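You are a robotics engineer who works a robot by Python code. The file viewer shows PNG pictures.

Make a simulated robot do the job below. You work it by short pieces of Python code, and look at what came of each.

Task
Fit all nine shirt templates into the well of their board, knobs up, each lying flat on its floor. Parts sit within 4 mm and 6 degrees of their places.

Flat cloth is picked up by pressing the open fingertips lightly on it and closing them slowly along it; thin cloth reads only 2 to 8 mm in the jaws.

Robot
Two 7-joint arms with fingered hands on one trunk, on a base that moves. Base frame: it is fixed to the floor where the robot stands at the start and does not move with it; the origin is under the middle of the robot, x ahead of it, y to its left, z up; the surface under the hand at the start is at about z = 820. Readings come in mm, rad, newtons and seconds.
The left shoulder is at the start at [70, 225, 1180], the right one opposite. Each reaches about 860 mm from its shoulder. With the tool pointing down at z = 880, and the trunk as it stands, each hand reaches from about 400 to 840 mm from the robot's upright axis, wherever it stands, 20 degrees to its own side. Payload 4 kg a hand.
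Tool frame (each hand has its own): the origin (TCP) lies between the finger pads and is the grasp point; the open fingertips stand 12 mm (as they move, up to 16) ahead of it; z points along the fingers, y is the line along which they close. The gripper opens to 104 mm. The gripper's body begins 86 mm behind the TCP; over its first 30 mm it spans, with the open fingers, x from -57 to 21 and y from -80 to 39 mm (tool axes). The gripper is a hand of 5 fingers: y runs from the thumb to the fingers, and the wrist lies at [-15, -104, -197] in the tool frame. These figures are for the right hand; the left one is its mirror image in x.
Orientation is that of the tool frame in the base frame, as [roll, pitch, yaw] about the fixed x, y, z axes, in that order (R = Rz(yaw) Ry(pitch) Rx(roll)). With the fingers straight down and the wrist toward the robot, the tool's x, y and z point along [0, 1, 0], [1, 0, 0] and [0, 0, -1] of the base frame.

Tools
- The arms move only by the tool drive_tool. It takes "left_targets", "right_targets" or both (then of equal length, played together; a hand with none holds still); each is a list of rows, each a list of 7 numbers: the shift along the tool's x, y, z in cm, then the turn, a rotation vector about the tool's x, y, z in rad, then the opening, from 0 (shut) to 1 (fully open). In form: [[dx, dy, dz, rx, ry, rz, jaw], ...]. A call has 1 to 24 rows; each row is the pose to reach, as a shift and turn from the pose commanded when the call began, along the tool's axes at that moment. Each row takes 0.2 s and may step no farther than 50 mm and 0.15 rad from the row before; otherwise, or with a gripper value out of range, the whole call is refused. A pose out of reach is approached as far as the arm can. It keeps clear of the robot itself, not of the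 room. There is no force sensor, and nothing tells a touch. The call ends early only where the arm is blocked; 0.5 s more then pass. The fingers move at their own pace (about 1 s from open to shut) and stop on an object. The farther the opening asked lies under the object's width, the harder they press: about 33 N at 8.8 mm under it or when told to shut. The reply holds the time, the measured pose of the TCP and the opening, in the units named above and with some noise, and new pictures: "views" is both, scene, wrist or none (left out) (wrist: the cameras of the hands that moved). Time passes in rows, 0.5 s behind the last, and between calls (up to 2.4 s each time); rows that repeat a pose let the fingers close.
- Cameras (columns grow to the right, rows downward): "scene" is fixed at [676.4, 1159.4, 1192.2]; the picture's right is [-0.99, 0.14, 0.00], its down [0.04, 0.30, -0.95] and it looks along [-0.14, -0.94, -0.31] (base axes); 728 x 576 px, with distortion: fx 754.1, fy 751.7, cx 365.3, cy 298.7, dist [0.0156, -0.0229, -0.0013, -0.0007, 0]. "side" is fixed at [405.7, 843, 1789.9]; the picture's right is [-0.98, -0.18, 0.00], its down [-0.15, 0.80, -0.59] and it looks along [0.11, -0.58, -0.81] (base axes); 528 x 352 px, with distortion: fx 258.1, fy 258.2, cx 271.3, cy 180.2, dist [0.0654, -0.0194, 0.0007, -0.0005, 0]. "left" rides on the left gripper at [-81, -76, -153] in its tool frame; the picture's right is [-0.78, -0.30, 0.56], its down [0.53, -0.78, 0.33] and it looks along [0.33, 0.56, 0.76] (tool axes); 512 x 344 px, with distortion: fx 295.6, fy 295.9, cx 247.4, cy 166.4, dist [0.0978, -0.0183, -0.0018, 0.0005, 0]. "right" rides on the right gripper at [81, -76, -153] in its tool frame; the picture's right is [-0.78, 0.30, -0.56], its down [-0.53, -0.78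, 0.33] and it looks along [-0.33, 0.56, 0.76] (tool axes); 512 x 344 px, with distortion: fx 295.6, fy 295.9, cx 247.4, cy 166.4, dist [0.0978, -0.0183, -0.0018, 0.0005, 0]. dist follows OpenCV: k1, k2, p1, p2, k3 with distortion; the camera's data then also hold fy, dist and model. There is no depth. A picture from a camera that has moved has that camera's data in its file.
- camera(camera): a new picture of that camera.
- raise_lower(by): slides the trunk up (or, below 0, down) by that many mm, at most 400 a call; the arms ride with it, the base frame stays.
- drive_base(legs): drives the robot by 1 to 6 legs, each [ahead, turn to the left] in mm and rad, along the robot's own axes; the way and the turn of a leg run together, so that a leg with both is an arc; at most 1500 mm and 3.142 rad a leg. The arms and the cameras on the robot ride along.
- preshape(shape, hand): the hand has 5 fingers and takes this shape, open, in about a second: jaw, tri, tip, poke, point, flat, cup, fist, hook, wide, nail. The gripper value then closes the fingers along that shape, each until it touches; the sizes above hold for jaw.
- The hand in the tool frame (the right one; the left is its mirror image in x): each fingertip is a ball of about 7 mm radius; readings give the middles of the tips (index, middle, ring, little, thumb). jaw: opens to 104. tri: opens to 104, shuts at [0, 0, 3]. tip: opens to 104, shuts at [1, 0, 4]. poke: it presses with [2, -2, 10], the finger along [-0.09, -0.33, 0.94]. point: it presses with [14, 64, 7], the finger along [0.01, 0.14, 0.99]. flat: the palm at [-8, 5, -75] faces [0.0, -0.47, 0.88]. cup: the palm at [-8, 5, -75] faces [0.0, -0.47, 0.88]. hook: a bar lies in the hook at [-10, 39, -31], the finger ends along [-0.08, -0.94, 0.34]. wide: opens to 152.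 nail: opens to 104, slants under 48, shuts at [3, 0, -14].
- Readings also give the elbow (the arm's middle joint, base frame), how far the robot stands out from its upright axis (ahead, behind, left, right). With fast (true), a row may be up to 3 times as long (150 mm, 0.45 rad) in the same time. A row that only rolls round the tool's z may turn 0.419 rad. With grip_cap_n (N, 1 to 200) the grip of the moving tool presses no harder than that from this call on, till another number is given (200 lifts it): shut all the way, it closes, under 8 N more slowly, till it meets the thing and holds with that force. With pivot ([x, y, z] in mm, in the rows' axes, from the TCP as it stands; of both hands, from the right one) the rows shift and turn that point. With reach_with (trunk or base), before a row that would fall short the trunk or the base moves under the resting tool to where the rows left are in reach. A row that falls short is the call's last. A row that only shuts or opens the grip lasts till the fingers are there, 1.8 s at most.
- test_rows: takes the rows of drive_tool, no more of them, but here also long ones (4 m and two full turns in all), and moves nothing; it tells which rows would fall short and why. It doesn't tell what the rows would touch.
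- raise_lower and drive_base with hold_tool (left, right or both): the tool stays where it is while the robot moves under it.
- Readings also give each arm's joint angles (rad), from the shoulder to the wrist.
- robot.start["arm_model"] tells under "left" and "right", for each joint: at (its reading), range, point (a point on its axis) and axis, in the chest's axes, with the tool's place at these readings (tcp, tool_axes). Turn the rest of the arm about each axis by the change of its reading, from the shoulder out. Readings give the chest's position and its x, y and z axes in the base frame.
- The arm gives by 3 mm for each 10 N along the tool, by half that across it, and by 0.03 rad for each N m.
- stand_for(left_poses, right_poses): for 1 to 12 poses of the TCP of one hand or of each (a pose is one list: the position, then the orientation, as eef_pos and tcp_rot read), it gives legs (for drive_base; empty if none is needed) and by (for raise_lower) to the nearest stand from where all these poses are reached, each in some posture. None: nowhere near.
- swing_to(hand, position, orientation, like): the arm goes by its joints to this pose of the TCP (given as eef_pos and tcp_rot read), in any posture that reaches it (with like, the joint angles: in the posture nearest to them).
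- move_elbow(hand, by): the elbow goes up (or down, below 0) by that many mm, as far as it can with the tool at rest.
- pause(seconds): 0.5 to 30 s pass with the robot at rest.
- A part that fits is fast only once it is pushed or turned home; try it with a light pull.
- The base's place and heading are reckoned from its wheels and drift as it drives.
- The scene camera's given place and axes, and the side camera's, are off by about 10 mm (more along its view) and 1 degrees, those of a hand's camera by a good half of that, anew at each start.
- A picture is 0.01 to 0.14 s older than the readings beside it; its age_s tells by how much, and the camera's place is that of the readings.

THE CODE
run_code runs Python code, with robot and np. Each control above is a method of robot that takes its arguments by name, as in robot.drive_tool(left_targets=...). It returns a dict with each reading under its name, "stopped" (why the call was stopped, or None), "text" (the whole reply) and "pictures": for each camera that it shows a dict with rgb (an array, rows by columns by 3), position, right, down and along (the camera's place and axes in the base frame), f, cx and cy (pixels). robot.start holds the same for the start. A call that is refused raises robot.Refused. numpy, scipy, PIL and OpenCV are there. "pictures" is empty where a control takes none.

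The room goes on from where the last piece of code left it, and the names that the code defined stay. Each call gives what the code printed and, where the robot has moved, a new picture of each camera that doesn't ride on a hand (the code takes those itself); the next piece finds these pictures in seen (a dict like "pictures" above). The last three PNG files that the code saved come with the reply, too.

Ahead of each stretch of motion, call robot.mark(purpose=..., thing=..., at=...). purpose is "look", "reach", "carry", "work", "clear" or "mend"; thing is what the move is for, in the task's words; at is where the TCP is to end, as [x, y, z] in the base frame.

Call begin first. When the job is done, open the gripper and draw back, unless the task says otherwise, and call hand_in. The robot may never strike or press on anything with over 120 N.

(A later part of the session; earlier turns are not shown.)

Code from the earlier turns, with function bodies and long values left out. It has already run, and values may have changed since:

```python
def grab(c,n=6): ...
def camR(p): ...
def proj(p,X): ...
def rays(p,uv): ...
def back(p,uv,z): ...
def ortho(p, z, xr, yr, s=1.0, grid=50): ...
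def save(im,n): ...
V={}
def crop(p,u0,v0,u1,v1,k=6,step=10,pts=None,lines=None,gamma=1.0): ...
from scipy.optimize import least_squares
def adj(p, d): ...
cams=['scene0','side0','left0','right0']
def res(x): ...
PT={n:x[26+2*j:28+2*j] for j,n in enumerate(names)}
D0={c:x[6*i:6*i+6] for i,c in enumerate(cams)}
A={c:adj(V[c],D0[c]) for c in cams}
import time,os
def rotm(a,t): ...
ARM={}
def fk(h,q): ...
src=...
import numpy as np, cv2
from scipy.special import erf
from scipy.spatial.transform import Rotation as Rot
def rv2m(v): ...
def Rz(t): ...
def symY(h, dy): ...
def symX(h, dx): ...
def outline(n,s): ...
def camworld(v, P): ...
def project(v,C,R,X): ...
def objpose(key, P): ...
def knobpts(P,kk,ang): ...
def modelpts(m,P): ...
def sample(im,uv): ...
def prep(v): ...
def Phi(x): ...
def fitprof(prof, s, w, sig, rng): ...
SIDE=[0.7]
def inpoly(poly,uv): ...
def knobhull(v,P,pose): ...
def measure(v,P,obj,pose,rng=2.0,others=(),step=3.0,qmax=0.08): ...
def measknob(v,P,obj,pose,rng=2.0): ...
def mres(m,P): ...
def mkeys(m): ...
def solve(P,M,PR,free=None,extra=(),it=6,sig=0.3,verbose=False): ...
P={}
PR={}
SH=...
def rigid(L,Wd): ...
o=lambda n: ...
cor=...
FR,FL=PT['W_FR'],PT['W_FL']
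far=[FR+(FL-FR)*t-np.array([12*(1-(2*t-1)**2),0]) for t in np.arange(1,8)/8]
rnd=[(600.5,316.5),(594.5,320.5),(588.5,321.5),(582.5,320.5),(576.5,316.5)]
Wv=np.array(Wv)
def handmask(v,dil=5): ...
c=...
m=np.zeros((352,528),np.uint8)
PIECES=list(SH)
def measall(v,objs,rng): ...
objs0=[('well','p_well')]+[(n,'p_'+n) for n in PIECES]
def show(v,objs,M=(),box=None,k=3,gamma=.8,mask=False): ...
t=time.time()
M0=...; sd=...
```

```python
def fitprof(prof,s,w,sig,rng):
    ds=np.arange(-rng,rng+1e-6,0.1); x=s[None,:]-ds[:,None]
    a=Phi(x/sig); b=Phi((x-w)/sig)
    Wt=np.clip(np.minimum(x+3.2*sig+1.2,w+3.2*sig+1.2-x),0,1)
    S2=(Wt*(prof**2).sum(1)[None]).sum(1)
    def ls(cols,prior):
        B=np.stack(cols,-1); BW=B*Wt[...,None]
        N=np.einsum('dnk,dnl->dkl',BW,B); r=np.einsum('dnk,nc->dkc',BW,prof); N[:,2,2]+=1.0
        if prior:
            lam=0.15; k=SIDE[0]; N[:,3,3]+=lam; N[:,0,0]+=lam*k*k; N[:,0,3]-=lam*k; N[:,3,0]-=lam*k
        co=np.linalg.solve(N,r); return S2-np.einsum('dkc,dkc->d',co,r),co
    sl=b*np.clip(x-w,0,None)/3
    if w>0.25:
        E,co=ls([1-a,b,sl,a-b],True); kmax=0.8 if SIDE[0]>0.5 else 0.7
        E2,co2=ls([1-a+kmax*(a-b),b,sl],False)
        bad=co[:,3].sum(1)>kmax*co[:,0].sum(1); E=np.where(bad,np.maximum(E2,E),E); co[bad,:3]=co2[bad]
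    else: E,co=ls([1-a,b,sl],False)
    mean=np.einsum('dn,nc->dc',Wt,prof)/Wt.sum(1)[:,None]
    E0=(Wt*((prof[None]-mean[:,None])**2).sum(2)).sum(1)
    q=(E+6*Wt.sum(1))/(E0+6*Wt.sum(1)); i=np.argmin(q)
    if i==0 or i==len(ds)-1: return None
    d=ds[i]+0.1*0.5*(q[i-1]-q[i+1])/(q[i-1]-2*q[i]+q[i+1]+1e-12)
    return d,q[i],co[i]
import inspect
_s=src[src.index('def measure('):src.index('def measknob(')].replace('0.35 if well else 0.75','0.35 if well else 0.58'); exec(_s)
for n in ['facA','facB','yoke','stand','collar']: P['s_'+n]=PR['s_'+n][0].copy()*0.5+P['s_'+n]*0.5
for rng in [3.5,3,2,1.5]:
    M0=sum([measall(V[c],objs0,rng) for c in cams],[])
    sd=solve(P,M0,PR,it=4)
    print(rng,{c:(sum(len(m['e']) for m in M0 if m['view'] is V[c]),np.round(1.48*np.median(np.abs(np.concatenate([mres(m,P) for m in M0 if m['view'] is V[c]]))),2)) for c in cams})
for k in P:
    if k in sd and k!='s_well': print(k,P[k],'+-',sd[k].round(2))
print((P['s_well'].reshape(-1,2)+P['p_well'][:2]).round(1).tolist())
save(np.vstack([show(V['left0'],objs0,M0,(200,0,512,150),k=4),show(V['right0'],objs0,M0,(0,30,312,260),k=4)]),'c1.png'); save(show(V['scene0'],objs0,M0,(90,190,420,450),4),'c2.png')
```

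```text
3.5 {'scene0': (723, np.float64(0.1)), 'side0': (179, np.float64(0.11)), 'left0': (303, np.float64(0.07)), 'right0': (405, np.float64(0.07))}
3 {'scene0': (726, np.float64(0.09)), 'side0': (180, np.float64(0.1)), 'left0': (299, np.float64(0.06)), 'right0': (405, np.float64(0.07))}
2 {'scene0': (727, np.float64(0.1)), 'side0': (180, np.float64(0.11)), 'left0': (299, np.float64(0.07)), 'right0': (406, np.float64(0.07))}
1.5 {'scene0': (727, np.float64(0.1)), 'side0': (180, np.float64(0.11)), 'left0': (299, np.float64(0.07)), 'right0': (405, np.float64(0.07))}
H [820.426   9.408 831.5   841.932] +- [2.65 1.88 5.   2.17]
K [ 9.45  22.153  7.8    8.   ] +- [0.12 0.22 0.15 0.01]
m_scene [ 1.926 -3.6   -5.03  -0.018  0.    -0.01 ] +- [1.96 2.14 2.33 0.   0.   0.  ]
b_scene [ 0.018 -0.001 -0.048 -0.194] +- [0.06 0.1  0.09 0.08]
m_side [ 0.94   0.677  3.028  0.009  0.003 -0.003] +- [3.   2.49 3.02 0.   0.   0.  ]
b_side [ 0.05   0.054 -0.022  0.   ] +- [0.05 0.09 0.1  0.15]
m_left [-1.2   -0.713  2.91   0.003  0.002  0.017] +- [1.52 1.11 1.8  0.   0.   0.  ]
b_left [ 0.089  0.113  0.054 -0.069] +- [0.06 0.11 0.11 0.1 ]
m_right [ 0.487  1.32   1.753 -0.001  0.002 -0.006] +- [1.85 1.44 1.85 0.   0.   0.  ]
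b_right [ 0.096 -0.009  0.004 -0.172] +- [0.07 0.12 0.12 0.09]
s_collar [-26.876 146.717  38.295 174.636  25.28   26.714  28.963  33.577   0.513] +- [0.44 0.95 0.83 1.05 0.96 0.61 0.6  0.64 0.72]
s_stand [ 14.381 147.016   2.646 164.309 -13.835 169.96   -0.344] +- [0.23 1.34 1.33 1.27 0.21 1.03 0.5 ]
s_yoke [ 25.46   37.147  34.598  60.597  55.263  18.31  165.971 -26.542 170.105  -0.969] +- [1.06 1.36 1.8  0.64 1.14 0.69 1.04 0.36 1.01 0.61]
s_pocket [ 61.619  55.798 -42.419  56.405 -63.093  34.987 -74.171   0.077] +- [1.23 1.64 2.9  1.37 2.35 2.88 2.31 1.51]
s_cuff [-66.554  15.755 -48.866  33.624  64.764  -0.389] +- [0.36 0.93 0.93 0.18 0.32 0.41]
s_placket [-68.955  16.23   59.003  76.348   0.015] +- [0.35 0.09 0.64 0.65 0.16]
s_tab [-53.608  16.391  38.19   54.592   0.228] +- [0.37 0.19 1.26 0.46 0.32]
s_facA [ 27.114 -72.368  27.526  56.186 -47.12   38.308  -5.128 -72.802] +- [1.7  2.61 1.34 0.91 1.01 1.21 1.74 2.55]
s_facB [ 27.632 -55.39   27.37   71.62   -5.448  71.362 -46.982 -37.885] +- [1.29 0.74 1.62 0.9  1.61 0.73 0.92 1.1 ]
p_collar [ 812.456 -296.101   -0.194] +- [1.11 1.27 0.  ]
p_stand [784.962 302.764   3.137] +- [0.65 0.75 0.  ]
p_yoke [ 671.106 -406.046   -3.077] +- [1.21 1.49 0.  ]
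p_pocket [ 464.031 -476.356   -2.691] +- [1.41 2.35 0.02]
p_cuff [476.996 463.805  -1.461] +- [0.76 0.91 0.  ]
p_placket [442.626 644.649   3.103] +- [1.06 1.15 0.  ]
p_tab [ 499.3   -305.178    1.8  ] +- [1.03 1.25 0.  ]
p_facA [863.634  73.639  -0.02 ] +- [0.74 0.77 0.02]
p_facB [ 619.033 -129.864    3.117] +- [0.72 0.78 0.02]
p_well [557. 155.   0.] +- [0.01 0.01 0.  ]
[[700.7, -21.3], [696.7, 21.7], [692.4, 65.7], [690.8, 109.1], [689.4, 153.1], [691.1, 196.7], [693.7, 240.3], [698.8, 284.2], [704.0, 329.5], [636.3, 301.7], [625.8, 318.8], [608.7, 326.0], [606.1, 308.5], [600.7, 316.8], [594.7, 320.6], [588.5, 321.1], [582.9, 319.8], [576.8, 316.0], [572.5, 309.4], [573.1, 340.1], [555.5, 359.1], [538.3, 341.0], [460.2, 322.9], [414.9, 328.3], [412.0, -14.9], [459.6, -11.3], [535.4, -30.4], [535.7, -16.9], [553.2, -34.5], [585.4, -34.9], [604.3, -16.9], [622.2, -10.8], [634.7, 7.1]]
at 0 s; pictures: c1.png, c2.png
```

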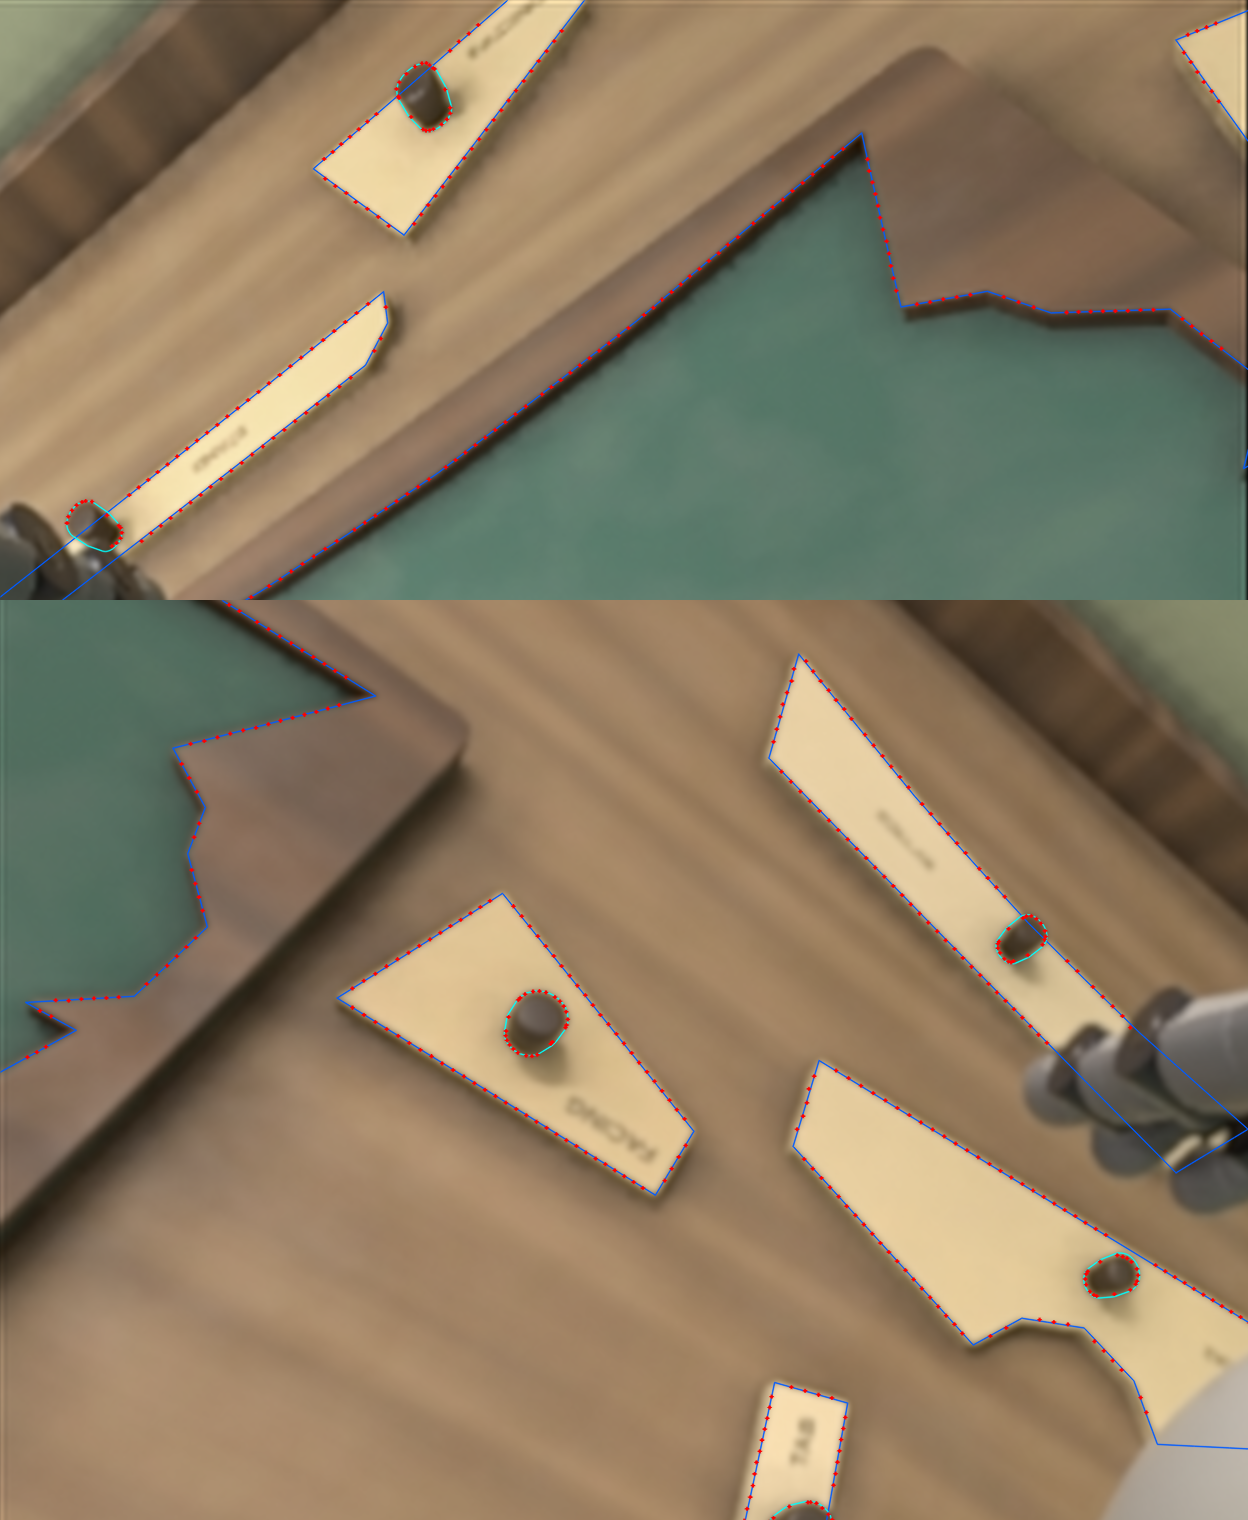

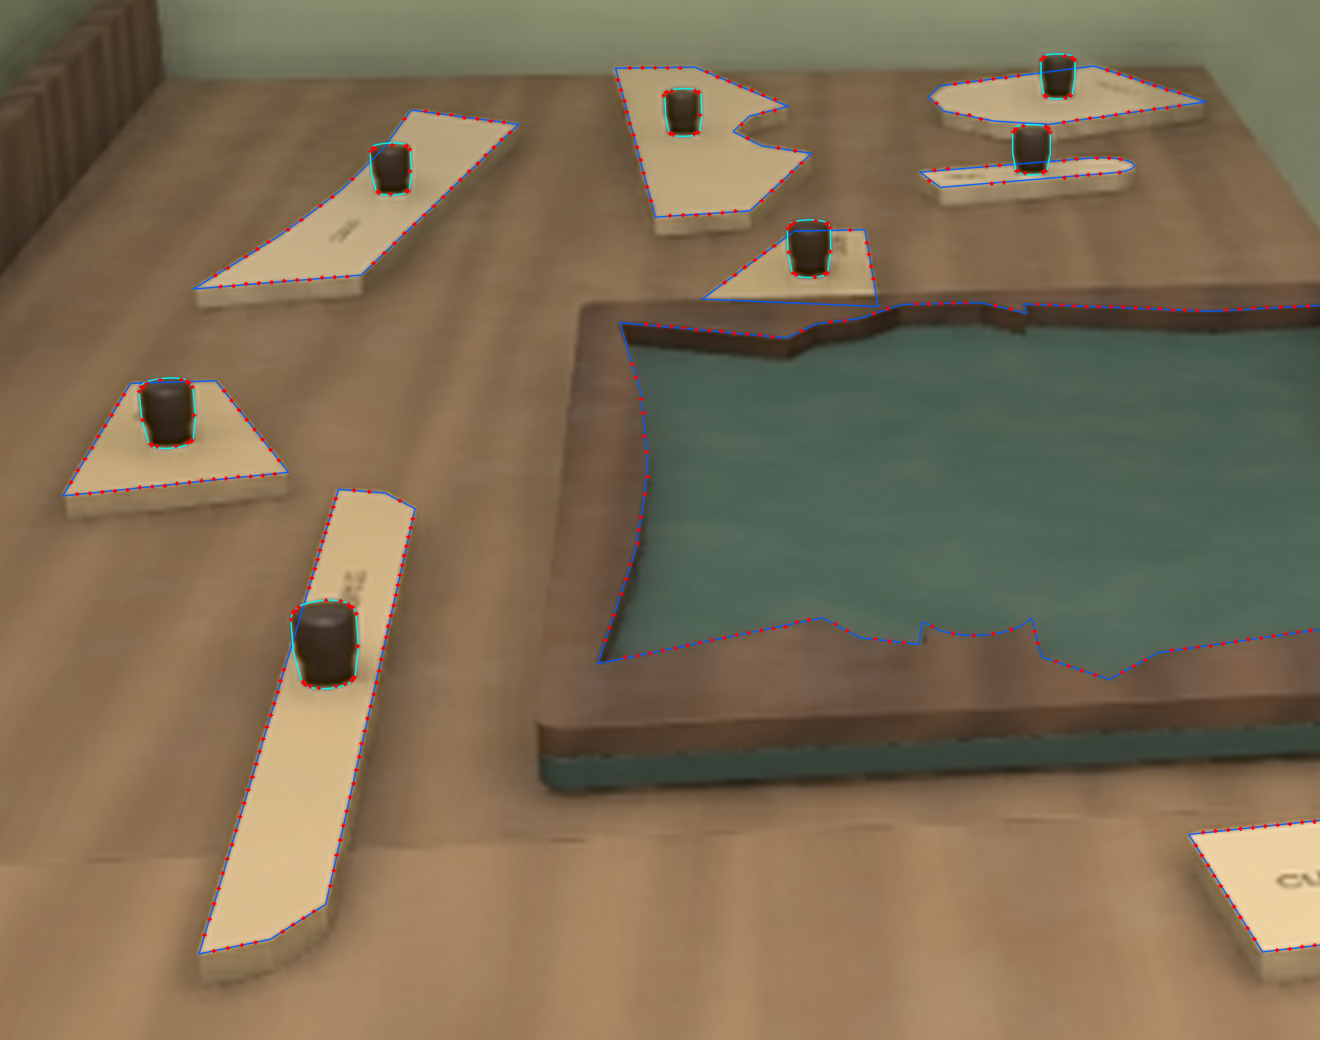

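```python
def height_below(v,uv_top,z,uv_bot):
    C,R=camworld(v,P); q=dict(v); q['position']=C; q['right'],q['down'],q['along']=R
    X=back(q,uv_top,z)[0]; hs=np.arange(0,30,.05); U=project(v,C,R,X-hs[:,None]*[0,0,1]); return hs[np.argmin(np.abs(U[:,1]-uv_bot))]
v=V['scene0']; zt=P['H'][0]+P['H'][1]; zr=P['H'][3]
def vprof(v,u,v0,v1):
    g=v['rgb'][v0:v1,u-2:u+3].mean(1); return [(v0+i,*np.round(x).astype(int).tolist()) for i,x in enumerate(g)]
print(vprof(v,575,550,568)); print(vprof(v,440,420,437)); print(vprof(v,265,268,282)); print(vprof(v,300,365,389))
print(height_below(v,(575,553.4),zt,563.3),height_below(v,(440,423.6),zt,431.6),height_below(v,(265,272.4),zr,277.7),height_below(v,(300,368.6),zr,376.4),height_below(v,(300,368.6),zr,384.2))
def place2(n,p): return outline(n,P['s_'+n])@Rz(p[2])[:2,:2].T+p[:2]
def sdist(poly,pts):
    a=poly; b=np.roll(poly,-1,0); d=b-a; t=np.clip(((pts[:,None]-a)*d).sum(-1)/(d*d).sum(-1),0,1)
    D=np.linalg.norm(pts[:,None]-(a+t[...,None]*d),axis=-1).min(1)
    y=pts[:,1:2]; cond=((a[:,1]>y)!=(b[:,1]>y))&(pts[:,0:1]<a[:,0]+(y-a[:,1])*d[:,0]/np.where(np.abs(d[:,1])<1e-12,1e-12,d[:,1]))
    return np.where(cond.sum(1)%2==1,-D,D)
def bpts(poly,step=12,m=2.):
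    out=[]
    for a,b in zip(poly,np.roll(poly,-1,0)):
        L=np.linalg.norm(b-a); k=max(2,int(L/step)+1); mm=min(m,L/3); out.append(a+(b-a)*(np.linspace(mm,L-mm,k)/L)[:,None])
    return np.vstack(out)
G={'collar':[663,154,-.008],'stand':[620.5,154.5,-.008],'yoke':[441,156.5,-.008],'pocket':[543,155.5,-.008],'cuff':[570,33,-.008],'placket':[555,281,-.008],'tab':[589,266,-.008],'facA':[510,284,-.008],'facB':[507,28,-.008]}
G={n:np.array(g,float) for n,g in G.items()}
def gaps(Gd,BP):
    wl=place2('well',P['p_well']); polys={n:place2(n,g) for n,g in Gd.items()}; out={}
    for n,g in Gd.items():
        pts=BP[n]@Rz(g[2])[:2,:2].T+g[:2]
        out[n,'well']=-sdist(wl,pts)
        for k in Gd:
            if k!=n: out[n,k]=sdist(polys[k],pts)
    return out
def pack(G0,fixed={},scale=0.6):
    BP={n:bpts(outline(n,P['s_'+n])) for n in PIECES}; fr=[n for n in G0 if n not in fixed]
    def mk(x): return {**{n:x[3*i:3*i+3]*[1,1,.01] for i,n in enumerate(fr)},**fixed}
    def f(x): return np.concatenate([np.exp(-np.clip(g,-3,12)/scale/2) for g in gaps(mk(x),BP).values()])
    s=least_squares(f,np.concatenate([G0[n]*[1,1,100] for n in fr]),diff_step=None,max_nfev=40)
    Gd=mk(s.x); return Gd,gaps(Gd,BP)
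def drawpack(Gd,k=3.6):
    im=np.full((int(320*k),int(420*k),3),255,np.uint8)
    T=lambda p:np.round(np.c_[(372-p[:,1])*k,(718-p[:,0])*k]*16).astype(np.int32)
    im[:]=(120,80,60); cv2.fillPoly(im,[T(place2('well',P['p_well']))],(20,70,50),cv2.LINE_AA,4)
    for n,g in Gd.items():
        cv2.fillPoly(im,[T(place2(n,g))],(235,205,150),cv2.LINE_AA,4); c=T(g[None,:2])[0]; cv2.circle(im,tuple(c),int(9.4*k*16),(50,35,30),-1,cv2.LINE_AA,4); cv2.putText(im,n,tuple(c//16+[40,5]),0,.6,(0,0,0),1)
    return im
G,gp=pack(G)
for n in G: print(n,G[n],{k[1]:(round(g.min(),1),round(np.median(g[g<3.5]),1)) for k,g in gp.items() if k[0]==n and g.min()<3})
save(drawpack(G),'c1.png')
```

```text
[(550, 240, 207, 151), (551, 240, 207, 151), (552, 242, 210, 154), (553, 236, 205, 153), (554, 174, 145, 100), (555, 135, 108, 69), (556, 134, 108, 73), (557, 129, 104, 71), (558, 127, 103, 71), (559, 126, 102, 70), (560, 123, 100, 69), (561, 117, 95, 65), (562, 114, 93, 65), (563, 107, 85, 59), (564, 93, 70, 45), (565, 100, 75, 50), (566, 106, 79, 54), (567, 114, 85, 58)]
[(420, 231, 198, 143), (421, 231, 198, 143), (422, 232, 199, 145), (423, 233, 201, 150), (424, 188, 158, 112), (425, 146, 118, 77), (426, 144, 116, 79), (427, 145, 118, 82), (428, 139, 113, 78), (429, 135, 110, 76), (430, 133, 108, 76), (431, 125, 101, 71), (432, 104, 79, 51), (433, 105, 79, 52), (434, 116, 88, 59), (435, 122, 92, 62), (436, 129, 98, 66)]
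[(268, 74, 55, 39), (269, 75, 56, 41), (270, 76, 57, 42), (271, 77, 60, 46), (272, 73, 58, 45), (273, 40, 28, 17), (274, 34, 23, 14), (275, 34, 25, 17), (276, 32, 23, 15), (277, 28, 24, 16), (278, 36, 39, 30), (279, 54, 65, 54), (280, 55, 70, 58), (281, 54, 71, 59)]
[(365, 85, 64, 48), (366, 84, 62, 46), (367, 84, 63, 47), (368, 85, 64, 49), (369, 66, 46, 32), (370, 54, 37, 24), (371, 53, 37, 26), (372, 52, 37, 26), (373, 53, 38, 26), (374, 53, 38, 27), (375, 51, 39, 28), (376, 48, 43, 32), (377, 46, 50, 40), (378, 39, 48, 39), (379, 38, 48, 39), (380, 37, 47, 39), (381, 38, 48, 39), (382, 39, 47, 39), (383, 41, 45, 36), (384, 38, 34, 24), (385, 45, 34, 21), (386, 59, 43, 27), (387, 83, 63, 43), (388, 97, 73, 49)]
9.05 9.15 8.950000000000001 9.75 19.6
collar [663.251 153.841  -0.009] {'well': (np.float64(0.4), np.float64(0.9)), 'stand': (np.float64(1.3), np.float64(1.3))}
stand [620.72  154.593  -0.009] {'well': (np.float64(0.2), np.float64(0.9)), 'collar': (np.float64(1.3), np.float64(1.3)), 'pocket': (np.float64(0.4), np.float64(0.8)), 'cuff': (np.float64(1.9), np.float64(2.0)), 'tab': (np.float64(1.6), np.float64(2.0))}
yoke [440.905 157.068  -0.009] {'well': (np.float64(0.7), np.float64(1.0)), 'pocket': (np.float64(-0.5), np.float64(2.2)), 'facA': (np.float64(2.0), np.float64(2.4)), 'facB': (np.float64(2.0), np.float64(2.3))}
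pocket [544.443 154.665  -0.001] {'stand': (np.float64(0.4), np.float64(0.9)), 'yoke': (np.float64(-0.2), np.float64(2.3)), 'cuff': (np.float64(0.8), np.float64(1.3)), 'placket': (np.float64(1.4), np.float64(1.5)), 'tab': (np.float64(0.9), np.float64(1.0)), 'facA': (np.float64(0.5), np.float64(0.7)), 'facB': (np.float64(0.5), np.float64(0.7))}
cuff [570.614  32.709  -0.009] {'well': (np.float64(0.7), np.float64(0.9)), 'stand': (np.float64(1.9), np.float64(2.0)), 'pocket': (np.float64(0.8), np.float64(1.3)), 'facB': (np.float64(1.6), np.float64(1.9))}
placket [555.102 281.282  -0.003] {'well': (np.float64(0.9), np.float64(1.2)), 'pocket': (np.float64(1.4), np.float64(1.5)), 'tab': (np.float64(1.6), np.float64(1.7)), 'facA': (np.float64(1.7), np.float64(1.7))}
tab [589.169 265.181   0.001] {'well': (np.float64(0.7), np.float64(1.4)), 'stand': (np.float64(1.6), np.float64(2.1)), 'pocket': (np.float64(0.9), np.float64(1.1)), 'placket': (np.float64(1.6), np.float64(1.8))}
facA [509.8   284.199   0.001] {'well': (np.float64(0.4), np.float64(0.8)), 'yoke': (np.float64(2.0), np.float64(2.4)), 'pocket': (np.float64(0.3), np.float64(0.9)), 'placket': (np.float64(1.7), np.float64(1.7))}
facB [507.108  26.477  -0.015] {'well': (np.float64(0.6), np.float64(0.7)), 'yoke': (np.float64(2.0), np.float64(2.3)), 'pocket': (np.float64(0.5), np.float64(0.8)), 'cuff': (np.float64(1.6), np.float64(1.9))}
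at 0 s; pictures: c1.png
```

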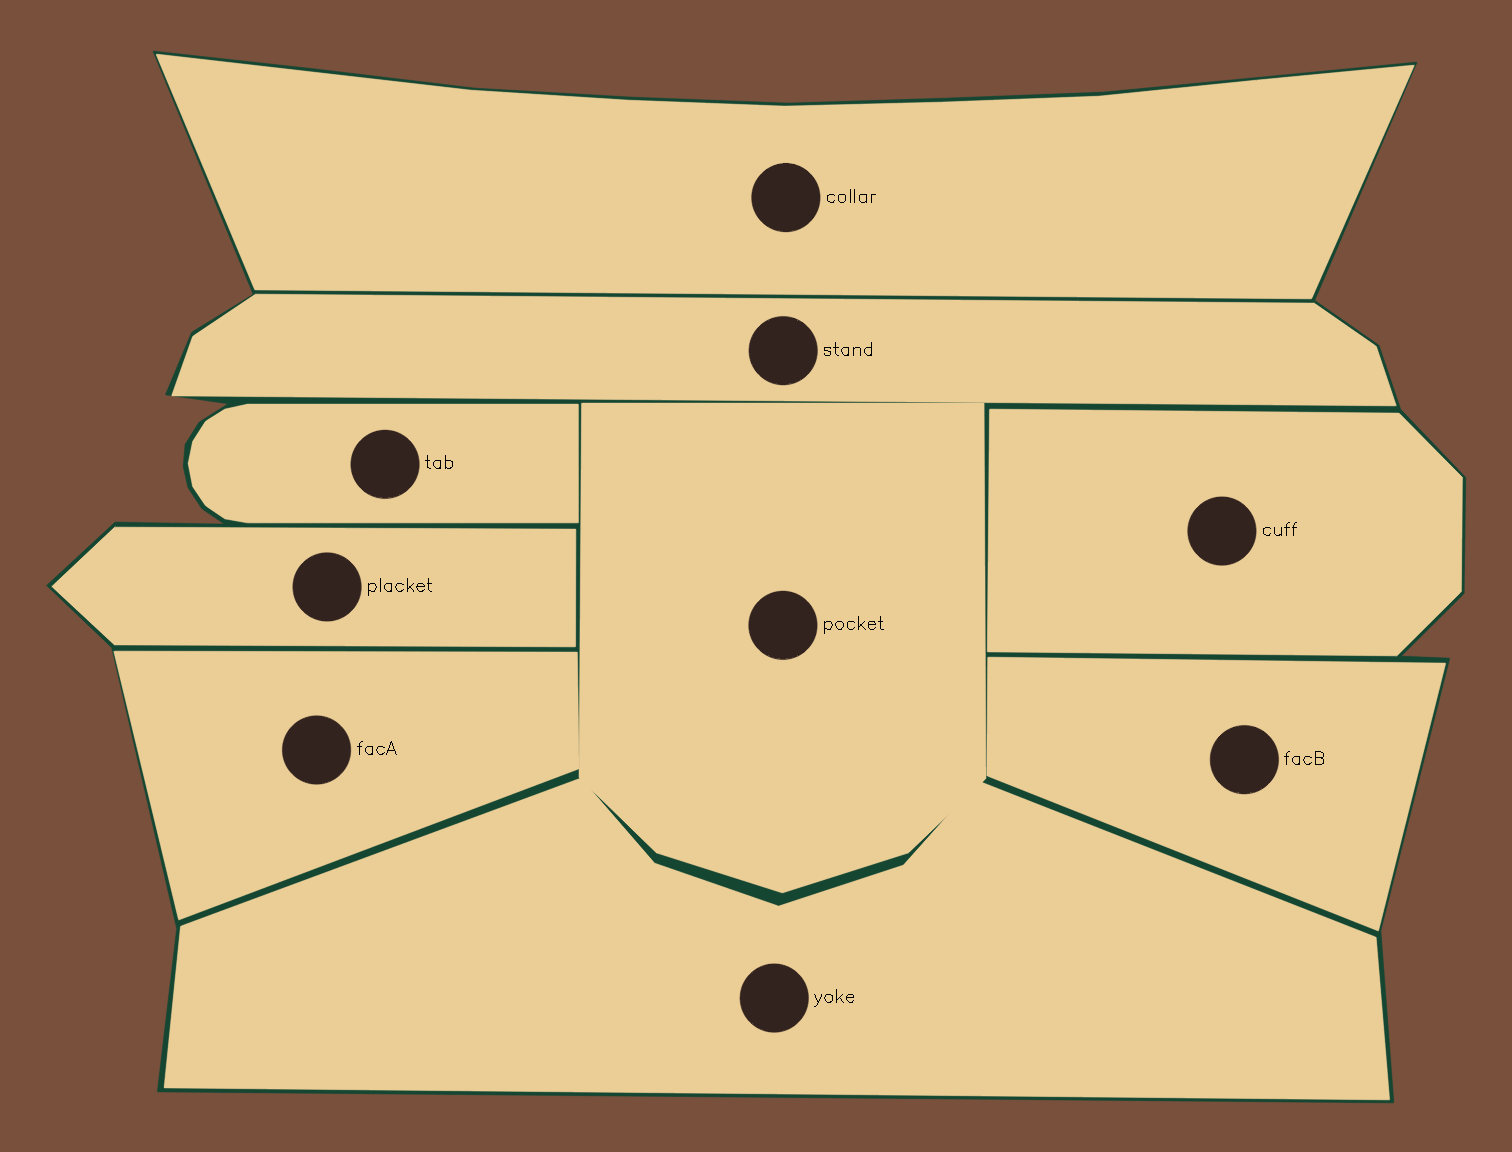

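```python
R0=np.array([[0,1,0],[1,0,0],[0,0,-1.]]).T
def Rtool(psi): return Rz(psi)@R0
def Ry(t): c,s=np.cos(t),np.sin(t); return np.array([[c,0,s],[0,1,0],[-s,0,c]])
KIN={}
for h in ARM:
    p,R,Pj,W=fk(h,np.zeros(7)); KIN[h]=dict(S=Pj[1].copy(),Rt=R,wt=R.T@(Pj[5]-p),s=1 if h=='left' else -1)
def ik_all(h,p,R,nsw=72):
    # p,R in chest axes -> (q array, elbow array) over swivel
    k=KIN[h]; s=k['s']; w=p+R@k['wt']-k['S']; d=np.linalg.norm(w)
    a=np.hypot(20,330); b=np.hypot(20,310); c=(d*d-a*a-b*b)/(2*a*b)
    if abs(c)>1: return None
    q4=np.arccos(c)+np.arctan2(20,330)+np.arctan2(20,310)
    e0=np.array([20,0,-330.]); w0=e0+Ry(-q4)@np.array([-20,0,-310.])
    u0=w0/d; v0=e0-u0*(e0@u0); v0/=np.linalg.norm(v0); F0=np.c_[u0,v0,np.cross(u0,v0)]
    u=w/d; dn=np.array([0,0,-1.]); dn=dn-u*(dn@u); dn/=np.linalg.norm(dn); sd_=np.cross(u,dn)*s
    sw=np.radians(np.linspace(-60,130,nsw+1)); vv=np.cos(sw)[:,None]*dn+np.sin(sw)[:,None]*sd_
    F=np.stack([np.tile(u,(len(sw),1)),vv,np.cross(u,vv)],-1); Rs=F@F0.T
    e=Rot.from_matrix(Rs).as_euler('YXZ'); out=[]
    Rw=np.transpose(Rs@Ry(-q4),(0,2,1))@R@k['Rt'].T
    import warnings
    with warnings.catch_warnings():
        warnings.simplefilter('ignore'); z=Rot.from_matrix(Rw).as_euler('ZYZ')
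    wrap=lambda x:(x+np.pi)%(2*np.pi)-np.pi
    qa=np.c_[-e[:,0],s*e[:,1],s*e[:,2]]; qb=np.c_[wrap(-e[:,0]+np.pi),s*wrap(np.pi-e[:,1]),s*wrap(e[:,2]+np.pi)]
    Q=np.c_[qa,np.full(len(sw),q4),s*z[:,0],-z[:,1],s*z[:,2]]
    Q2=Q.copy(); Q2[:,4]=wrap(Q[:,4]+np.pi); Q2[:,5]*=-1; Q2[:,6]=wrap(Q[:,6]+np.pi)
    E=k['S']+Rs@e0
    return Q,Q2,E,sw,w+k['S']
for h in ARM:
    p,R,_,_=fk(h,ARM[h]['q0']); Q,Q2,E,sw,w=ik_all(h,p,R,400); i=np.argmin(np.abs(Q-ARM[h]['q0']).sum(1)); print(Q[i],ARM[h]['q0'],E[i],np.degrees(sw[i]),KIN[h]['wt'])
def tochest(st,p,R):
    Rb=Rz(st[2]); return Rb.T@(np.asarray(p,float)-[st[0],st[1],st[3]]),Rb.T@R
def margin(h,st,p,psi,wall=True):
    pc,Rc=tochest(st,p,Rtool(psi)); r=ik_all(h,pc,Rc,38)
    if r is None: return -1,None
    Q,Q2,E,sw,w=r; rg=ARM[h]['rng']; Ew=E@Rz(st[2]).T+[st[0],st[1],st[3]]
    mj=np.minimum(Q-rg[:,0],rg[:,1]-Q); mj[:,3]=np.minimum(Q[:,3]-0.3,rg[3,1]-Q[:,3]); m=mj.min(1)
    m=np.minimum(m,(Ew[:,1]+520)/200); m=np.minimum(m,(Ew[:,2]-930)/200)
    dE=np.hypot(np.maximum(E[:,0]-150,0),np.maximum(np.abs(E[:,1])-150,0)); m=np.minimum(m,(dE-70)/200)
    m=np.minimum(m,(np.hypot(max(w[0]-150,0),max(abs(w[1])-150,0))-70)/200)
    i=np.argmax(m); return m[i],(Q[i],Ew[i])
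def interval(h,st,p,th=0.1):
    ps=np.arange(-180,181,5); ok=np.array([margin(h,st,p,np.radians(a))[0]>th for a in ps]); s=[]
    i=0
    while i<len(ps):
        if ok[i]:
            j=i
            while j+1<len(ps) and ok[j+1]: j+=1
            s.append((int(ps[i]),int(ps[j]))); i=j
        i+=1
    return s
wrap=lambda x:(x+np.pi)%(2*np.pi)-np.pi
for h,st,L in [('right',(0,0,0,1180),['collar','yoke','facB','tab','pocket']),('right',(0,0,.5,1120),['collar','yoke','facB','tab','pocket','facA','cuff']),('right',(60,33,.5,1120),['collar','yoke','facB','tab','pocket','facA','cuff']),
               ('left',(0,0,0,1180),['stand','facA','cuff','placket']),('left',(70,0,0,1120),['stand','facA','cuff','placket','facB']),('left',(60,33,-.3,1120),['stand','facA','cuff','placket','facB'])]:
    print(h,st)
    for n in L: print('  ',n,'turn',round(np.degrees(wrap(G[n][2]-P['p_'+n][2]))),'pick',interval(h,st,[*P['p_'+n][:2],848]),'place',interval(h,st,[*G[n][:2],865]))
```

```text
[ 1.143  0.788 -0.686  2.25   1.004 -1.949  1.022] [ 1.143  0.788 -0.687  2.25   1.004 -1.949  1.023] [296.236 449.894 -86.21 ] 57.79999999999999 [  14.908 -104.458 -197.222]
[ 1.442  0.975 -0.93   2.241  1.226 -1.788  1.092] [ 1.447  0.977 -0.936  2.24   1.228 -1.784  1.093] [ 268.105 -489.179  -13.488] 70.15000000000002 [ -15.045 -104.479 -197.217]
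right (0, 0, 0, 1180)
   collar turn 11 pick [] place [(5, 60)]
   yoke turn 176 pick [(-105, 55)] place [(-30, 160)]
   facB turn -179 pick [(-120, 120)] place [(-180, -145), (-95, 180)]
   tab turn -103 pick [(-180, -160), (-110, 180)] place []
   pocket turn 154 pick [(-170, -105), (-80, 170)] place [(-25, 120)]
right (0, 0, 0.5, 1120)
   collar turn 11 pick [(-90, 50)] place [(-85, 135)]
   yoke turn 176 pick [(-160, 95)] place [(-180, -95), (-50, 180)]
   facB turn -179 pick [(-180, -150), (-100, 180)] place [(-180, -105), (-60, 180)]
   tab turn -103 pick [(-170, -170), (-155, -125), (-60, -40), (-20, 170)] place [(-65, 140)]
   pocket turn 154 pick [(-175, -100), (-85, 105)] place [(-180, -130), (-80, 180)]
   facA turn 1 pick [(0, 20)] place [(-70, 170)]
   cuff turn 83 pick [(35, 100)] place [(-180, -125), (-80, 180)]
right (60, 33, 0.5, 1120)
   collar turn 11 pick [(-120, 70)] place [(-180, -160), (-100, 180)]
   yoke turn 176 pick [(-160, 140)] place [(-180, -75), (-30, 25), (65, 180)]
   facB turn -179 pick [(-180, -135), (-90, 180)] place [(-180, -90), (-45, -30), (70, 180)]
   tab turn -103 pick [(-165, -145), (5, 135)] place [(-180, -170), (-95, 180)]
   pocket turn 154 pick [(-180, -115), (-90, -25), (-15, 80), (175, 180)] place [(-180, -105), (-60, 180)]
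   facA turn 1 pick [(-55, 75)] place [(-180, -115), (-70, 180)]
   cuff turn 83 pick [(20, 135)] place [(-180, -110), (-60, 180)]
left (0, 0, 0, 1180)
   stand turn 180 pick [(0, 30)] place [(-125, 125)]
   facA turn 1 pick [] place [(-180, 110), (160, 180)]
   cuff turn 83 pick [(-170, 165)] place [(-155, 125)]
   placket turn -178 pick [(-60, 175)] place [(-180, 125), (175, 180)]
left (70, 0, 0, 1120)
   stand turn 180 pick [(-55, 85)] place [(-180, 110), (155, 180)]
   facA turn 1 pick [] place [(-180, 95), (140, 180)]
   cuff turn 83 pick [(-180, 130), (155, 165), (175, 180)] place [(-180, 90), (135, 180)]
   placket turn -178 pick [(-180, -175), (-125, 180)] place [(-180, 105), (150, 180)]
   facB turn -179 pick [(-130, 40)] place [(-180, 70), (115, 180)]
left (60, 33, -0.3, 1120)
   stand turn 180 pick [(-85, 115)] place [(-180, 95), (140, 180)]
   facA turn 1 pick [(-55, 45)] place [(-180, -30), (65, 85), (130, 180)]
   cuff turn 83 pick [(-140, 75), (125, 170)] place [(-180, 75), (120, 180)]
   placket turn -178 pick [(-180, -175), (-95, 180)] place [(-180, 95), (140, 180)]
   facB turn -179 pick [(-160, 90)] place [(-180, 55), (100, 180)]
at 0 s; pictures: none, as the robot has not moved
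```

```python
# nominal camera mounts in the tool frame
MOUNT={}
for h in ['left','right']:
    Rt=Rot.from_euler('xyz',robot.start[h+'_tcp_rot']).as_matrix(); p=np.array(robot.start[h+'_eef_pos']); v=V[h+'0']
    MOUNT[h]=(Rt.T@(v['position']-p),v['R0']@Rt); print(h,MOUNT[h])
v=V['right0']; xs=np.arange(-200,250,1.); ys=np.arange(300,-120,-1.); X,Y=np.meshgrid(xs,ys)
Xt=np.stack([-X.ravel(),Y.ravel(),np.full(X.size,18.)],-1)
uv=project(v,MOUNT['right'][0],MOUNT['right'][1],Xt).reshape(X.shape+(2,)).astype(np.float32)
im=cv2.remap(v['rgb'],uv[...,0],uv[...,1],cv2.INTER_LINEAR).astype(np.uint8); im=cv2.resize(im,None,fx=2,fy=2)
for r in (50,100,170): cv2.circle(im,(400,600),2*r,(255,255,0),1)
for a in range(0,360,30): cv2.line(im,(400,600),(int(400+340*np.sin(np.radians(a))),int(600-340*np.cos(np.radians(a)))),(0,255,255),1)
save(im,'c1.png')
def pathmargin(h,st,n,psi0,turn):
    a=np.r_[P['p_'+n][:2],848]; b=np.r_[G[n][:2],860]; m=min(margin(h,st,a,psi0)[0],margin(h,st,b,psi0+turn)[0])
    if m<0: return m
    for t in np.linspace(0,1,9):
        p=a+(b-a)*t; p[2]=900; m=min(m,margin(h,st,p,psi0+turn*t)[0])
        if m<0: break
    return m
def options(h,st,n):
    t=wrap(G[n][2]-P['p_'+n][2]); out=[]
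    for turn in [t]+([t-np.sign(t)*2*np.pi] if abs(t)>2.5 else []):
        for a in range(-170,171,10):
            m=pathmargin(h,st,n,np.radians(a),turn)
            if m>0.05: out.append((a,int(round(a+np.degrees(turn))),round(float(m),2)))
    return out
for h,st,L in [('right',(20,10,.5,1180),['collar','yoke','facB','tab','pocket']),('left',(70,10,-.4,1180),['stand','facA','cuff','placket'])]:
    print(h,st)
    for n in L: print('  ',n,options(h,st,n))
print(robot.test_rows(right_targets=[[0,10,10,0,0,1.0,0.5]])['text'])
```

```text
left (array([ -80.537,  -75.007, -152.575]), array([[-0.775, -0.297,  0.557],
       [ 0.536, -0.776,  0.332],
       [ 0.334,  0.556,  0.761]]))
right (array([  80.969,  -75.438, -154.139]), array([[-0.775,  0.297, -0.557],
       [-0.534, -0.779,  0.328],
       [-0.337,  0.552,  0.763]]))
right (20, 10, 0.5, 1180)
   collar [(-90, -79, 0.29), (-80, -69, 0.34), (-70, -59, 0.37), (-60, -49, 0.41), (-50, -39, 0.46), (-40, -29, 0.5), (-30, -19, 0.55), (-20, -9, 0.62), (-10, 1, 0.68), (0, 11, 0.69), (10, 21, 0.69), (20, 31, 0.69), (30, 41, 0.6), (40, 51, 0.45), (50, 61, 0.23)]
   yoke [(-170, 6, 0.07), (-160, 16, 0.15), (-150, 26, 0.19), (-140, 36, 0.14), (-130, 46, 0.11), (-120, 56, 0.09), (-110, 66, 0.08), (-100, 76, 0.08), (-90, 86, 0.09), (-80, 96, 0.12), (-70, 106, 0.15), (-60, 116, 0.2), (-50, 126, 0.25), (-40, 136, 0.31), (-30, 146, 0.37), (-20, 156, 0.4), (-10, 166, 0.41), (0, 176, 0.42), (10, 186, 0.41), (20, 196, 0.42), (30, 206, 0.44), (40, 216, 0.44), (50, 226, 0.43), (60, 236, 0.38), (70, 246, 0.34), (80, 256, 0.26), (90, 266, 0.18), (-170, -354, 0.07), (-160, -344, 0.09), (-130, -314, 0.09), (-120, -304, 0.15), (-100, -284, 0.11), (-90, -274, 0.21), (-80, -264, 0.17), (-70, -254, 0.11), (-60, -244, 0.08), (-50, -234, 0.1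), (-40, -224, 0.12), (-30, -214, 0.09), (10, -174, 0.08)]
   facB [(-170, -349, 0.13), (-160, -339, 0.12), (-150, -329, 0.13), (-140, -319, 0.08), (-120, -299, 0.06), (-110, -289, 0.06), (120, -59, 0.06), (130, -49, 0.16), (140, -39, 0.16), (150, -29, 0.15), (160, -19, 0.15), (170, -9, 0.14), (-120, 61, 0.06), (-110, 71, 0.06), (-100, 81, 0.08), (-90, 91, 0.18), (-80, 101, 0.2), (-70, 111, 0.21), (-60, 121, 0.23), (-50, 131, 0.24), (-40, 141, 0.26), (-30, 151, 0.28), (-20, 161, 0.3), (-10, 171, 0.32), (0, 181, 0.35), (10, 191, 0.36), (20, 201, 0.39), (30, 211, 0.41), (40, 221, 0.37), (50, 231, 0.35), (60, 241, 0.29), (70, 251, 0.21), (80, 261, 0.12)]
   tab [(-170, -273, 0.05), (-160, -263, 0.12), (-150, -253, 0.21), (-140, -243, 0.18), (-130, -233, 0.13), (-120, -223, 0.11), (-110, -213, 0.06), (40, -63, 0.06), (50, -53, 0.08), (60, -43, 0.1), (70, -33, 0.13), (80, -23, 0.18), (90, -13, 0.22), (100, -3, 0.26), (110, 7, 0.29), (120, 17, 0.26), (130, 27, 0.21), (140, 37, 0.2), (150, 47, 0.19), (160, 57, 0.12), (170, 67, 0.13)]
   pocket [(-150, 4, 0.06), (-140, 14, 0.09), (-130, 24, 0.06), (-40, 114, 0.09), (-30, 124, 0.14), (-20, 134, 0.2), (-10, 144, 0.26), (0, 154, 0.27), (10, 164, 0.27), (20, 174, 0.28), (30, 184, 0.28), (40, 194, 0.3), (50, 204, 0.31), (60, 214, 0.26), (70, 224, 0.23), (80, 234, 0.18), (90, 244, 0.1), (-150, -356, 0.1), (-140, -346, 0.07), (-110, -316, 0.13), (-100, -306, 0.22), (-90, -296, 0.17), (-80, -286, 0.14), (-70, -276, 0.16), (-60, -266, 0.12), (-50, -256, 0.07), (-10, -216, 0.07)]
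left (70, 10, -0.4, 1180)
   stand [(-90, 90, 0.09), (-10, 170, 0.05), (10, 190, 0.08), (20, 200, 0.1), (40, 220, 0.07), (50, 230, 0.06), (70, 250, 0.06), (-50, -230, 0.09), (-40, -220, 0.18), (-30, -210, 0.26), (-20, -200, 0.29), (-10, -190, 0.33), (0, -180, 0.37), (10, -170, 0.39), (20, -160, 0.47), (30, -150, 0.51), (40, -140, 0.57), (50, -130, 0.62), (60, -120, 0.57), (70, -110, 0.48), (80, -100, 0.45), (90, -90, 0.41), (100, -80, 0.39), (110, -70, 0.38), (120, -60, 0.29), (130, -50, 0.13)]
   facA [(-70, -69, 0.11), (-60, -59, 0.3), (-50, -49, 0.24), (-40, -39, 0.18), (-30, -29, 0.12), (-20, -19, 0.06)]
   cuff [(-120, -37, 0.1), (-110, -27, 0.12), (-100, -17, 0.1), (-90, -7, 0.06), (100, 183, 0.07), (110, 193, 0.11), (120, 203, 0.15), (130, 213, 0.14), (140, 223, 0.16), (150, 233, 0.07), (160, 243, 0.09), (170, 253, 0.05)]
   placket [(-170, -348, 0.06), (-40, -218, 0.08), (-30, -208, 0.09), (-20, -198, 0.14), (-10, -188, 0.16), (0, -178, 0.2), (10, -168, 0.25), (20, -158, 0.29), (30, -148, 0.29), (40, -138, 0.28), (50, -128, 0.28), (60, -118, 0.29), (70, -108, 0.3), (80, -98, 0.28), (90, -88, 0.27), (100, -78, 0.26), (110, -68, 0.27), (120, -58, 0.23), (130, -48, 0.19), (140, -38, 0.16), (150, -28, 0.13), (160, -18, 0.1), (170, -8, 0.09), (-50, 132, 0.06), (-40, 142, 0.07), (-30, 152, 0.09), (-20, 162, 0.12), (-10, 172, 0.14), (0, 182, 0.16), (10, 192, 0.19), (20, 202, 0.16), (30, 212, 0.1), (50, 232, 0.08), (60, 242, 0.09), (90, 272, 0.05)]
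every row is in reach
right fingertips at the last pose, as now bent (base frame): [[598.0, -259.0, 1009.0], [585.0, -269.0, 1008.0], [570.0, -278.0, 1012.0], [557.0, -284.0, 1031.0], [530.0, -163.0, 1010.0]]
at 0 s; pictures: scene, side, c1.png
```

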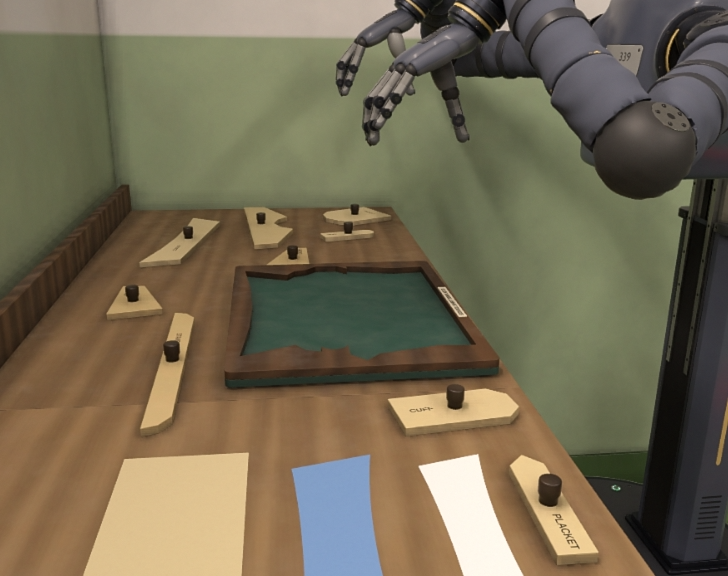

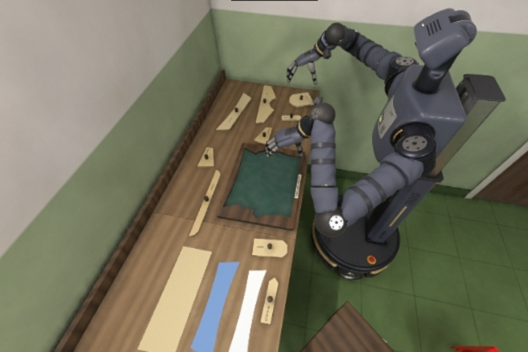

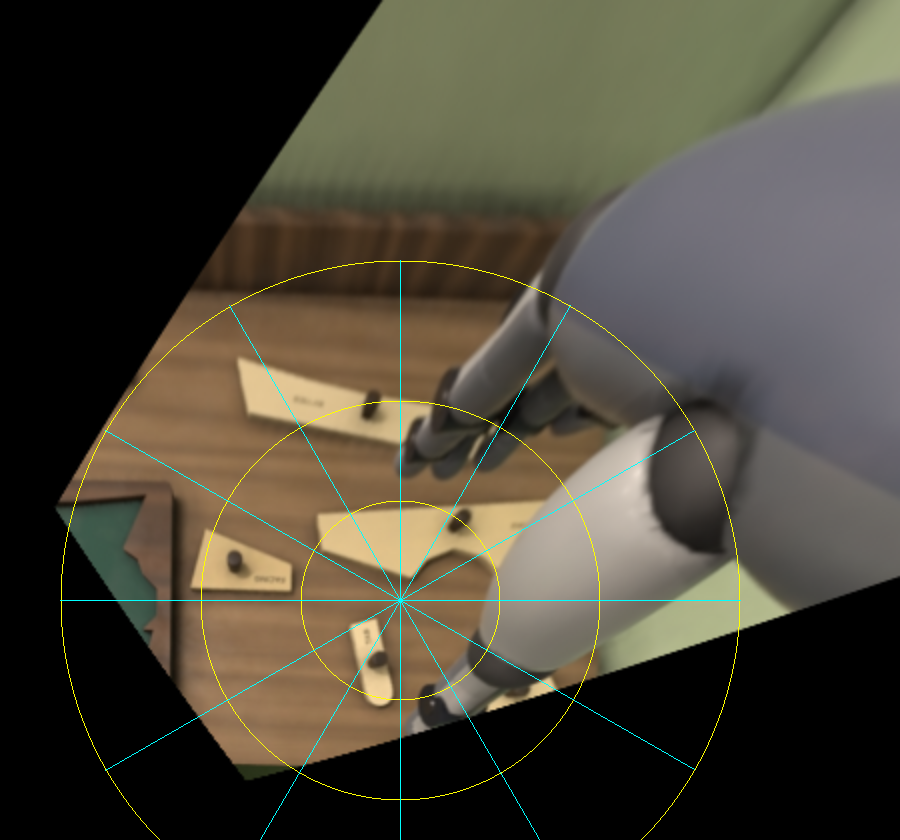

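```python
def tippts(rd,h):
    Rt=Rot.from_euler('xyz',rd[h+'_tcp_rot']).as_matrix(); return np.array(rd[h+'_fingertips'])@Rt.T+np.array(rd[h+'_eef_pos'])
def tipcircles(v,X,r=7):
    C,R=camworld(v,P); L=[]
    for x in X:
        d=x-C; d/=np.linalg.norm(d); a=np.cross(d,[0.1,0.2,1]); a/=np.linalg.norm(a); b=np.cross(d,a); t=np.linspace(0,2*np.pi,40)
        L.append((project(v,C,R,x+r*(np.cos(t)[:,None]*a+np.sin(t)[:,None]*b)),(255,0,0)))
    return L
rd=robot.start; TL,TR=tippts(rd,'left'),tippts(rd,'right')
a=crop(V['right0'],185,120,345,344,4,0,lines=tipcircles(V['right0'],TR),gamma=.7); b=crop(V['left0'],155,120,315,344,4,0,lines=tipcircles(V['left0'],TL),gamma=.7)
save(np.hstack([b,a]),'c1.png')
save(crop(V['scene0'],325,55,485,155,9,0,lines=tipcircles(V['scene0'],np.vstack([TL,TR])),gamma=.7),'c2.png')
for st in [(0,0,.45,1180),(0,0,.55,1180),(20,5,.45,1180),(0,0,.5,1140),(20,5,.4,1180)]:
    print(st,[round(pathmargin('right',st,n,np.radians(a),np.radians(t)),2) for n,a,t in [('collar',25,11),('yoke',-75,176),('yoke',-65,176),('facB',-70,181),('pocket',-25,154),('tab',115,-103),('tab',125,-103)]])
```

```text
(0, 0, 0.45, 1180) [np.float64(0.48), np.float64(0.24), np.float64(0.28), np.float64(0.32), np.float64(0.22), np.float64(0.24), np.float64(0.24)]
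(0, 0, 0.55, 1180) [np.float64(0.57), np.float64(0.17), np.float64(0.22), np.float64(0.25), np.float64(0.2), np.float64(0.28), np.float64(0.25)]
(20, 5, 0.45, 1180) [np.float64(0.63), np.float64(0.17), np.float64(0.21), np.float64(0.25), np.float64(0.17), np.float64(0.24), np.float64(0.23)]
(0, 0, 0.5, 1140) [np.float64(0.6), np.float64(0.17), np.float64(0.22), np.float64(0.26), np.float64(0.18), np.float64(0.24), np.float64(0.23)]
(20, 5, 0.4, 1180) [np.float64(0.58), np.float64(0.2), np.float64(0.24), np.float64(0.28), np.float64(0.18), np.float64(0.25), np.float64(0.22)]
at 0 s; pictures: c1.png, c2.png
```

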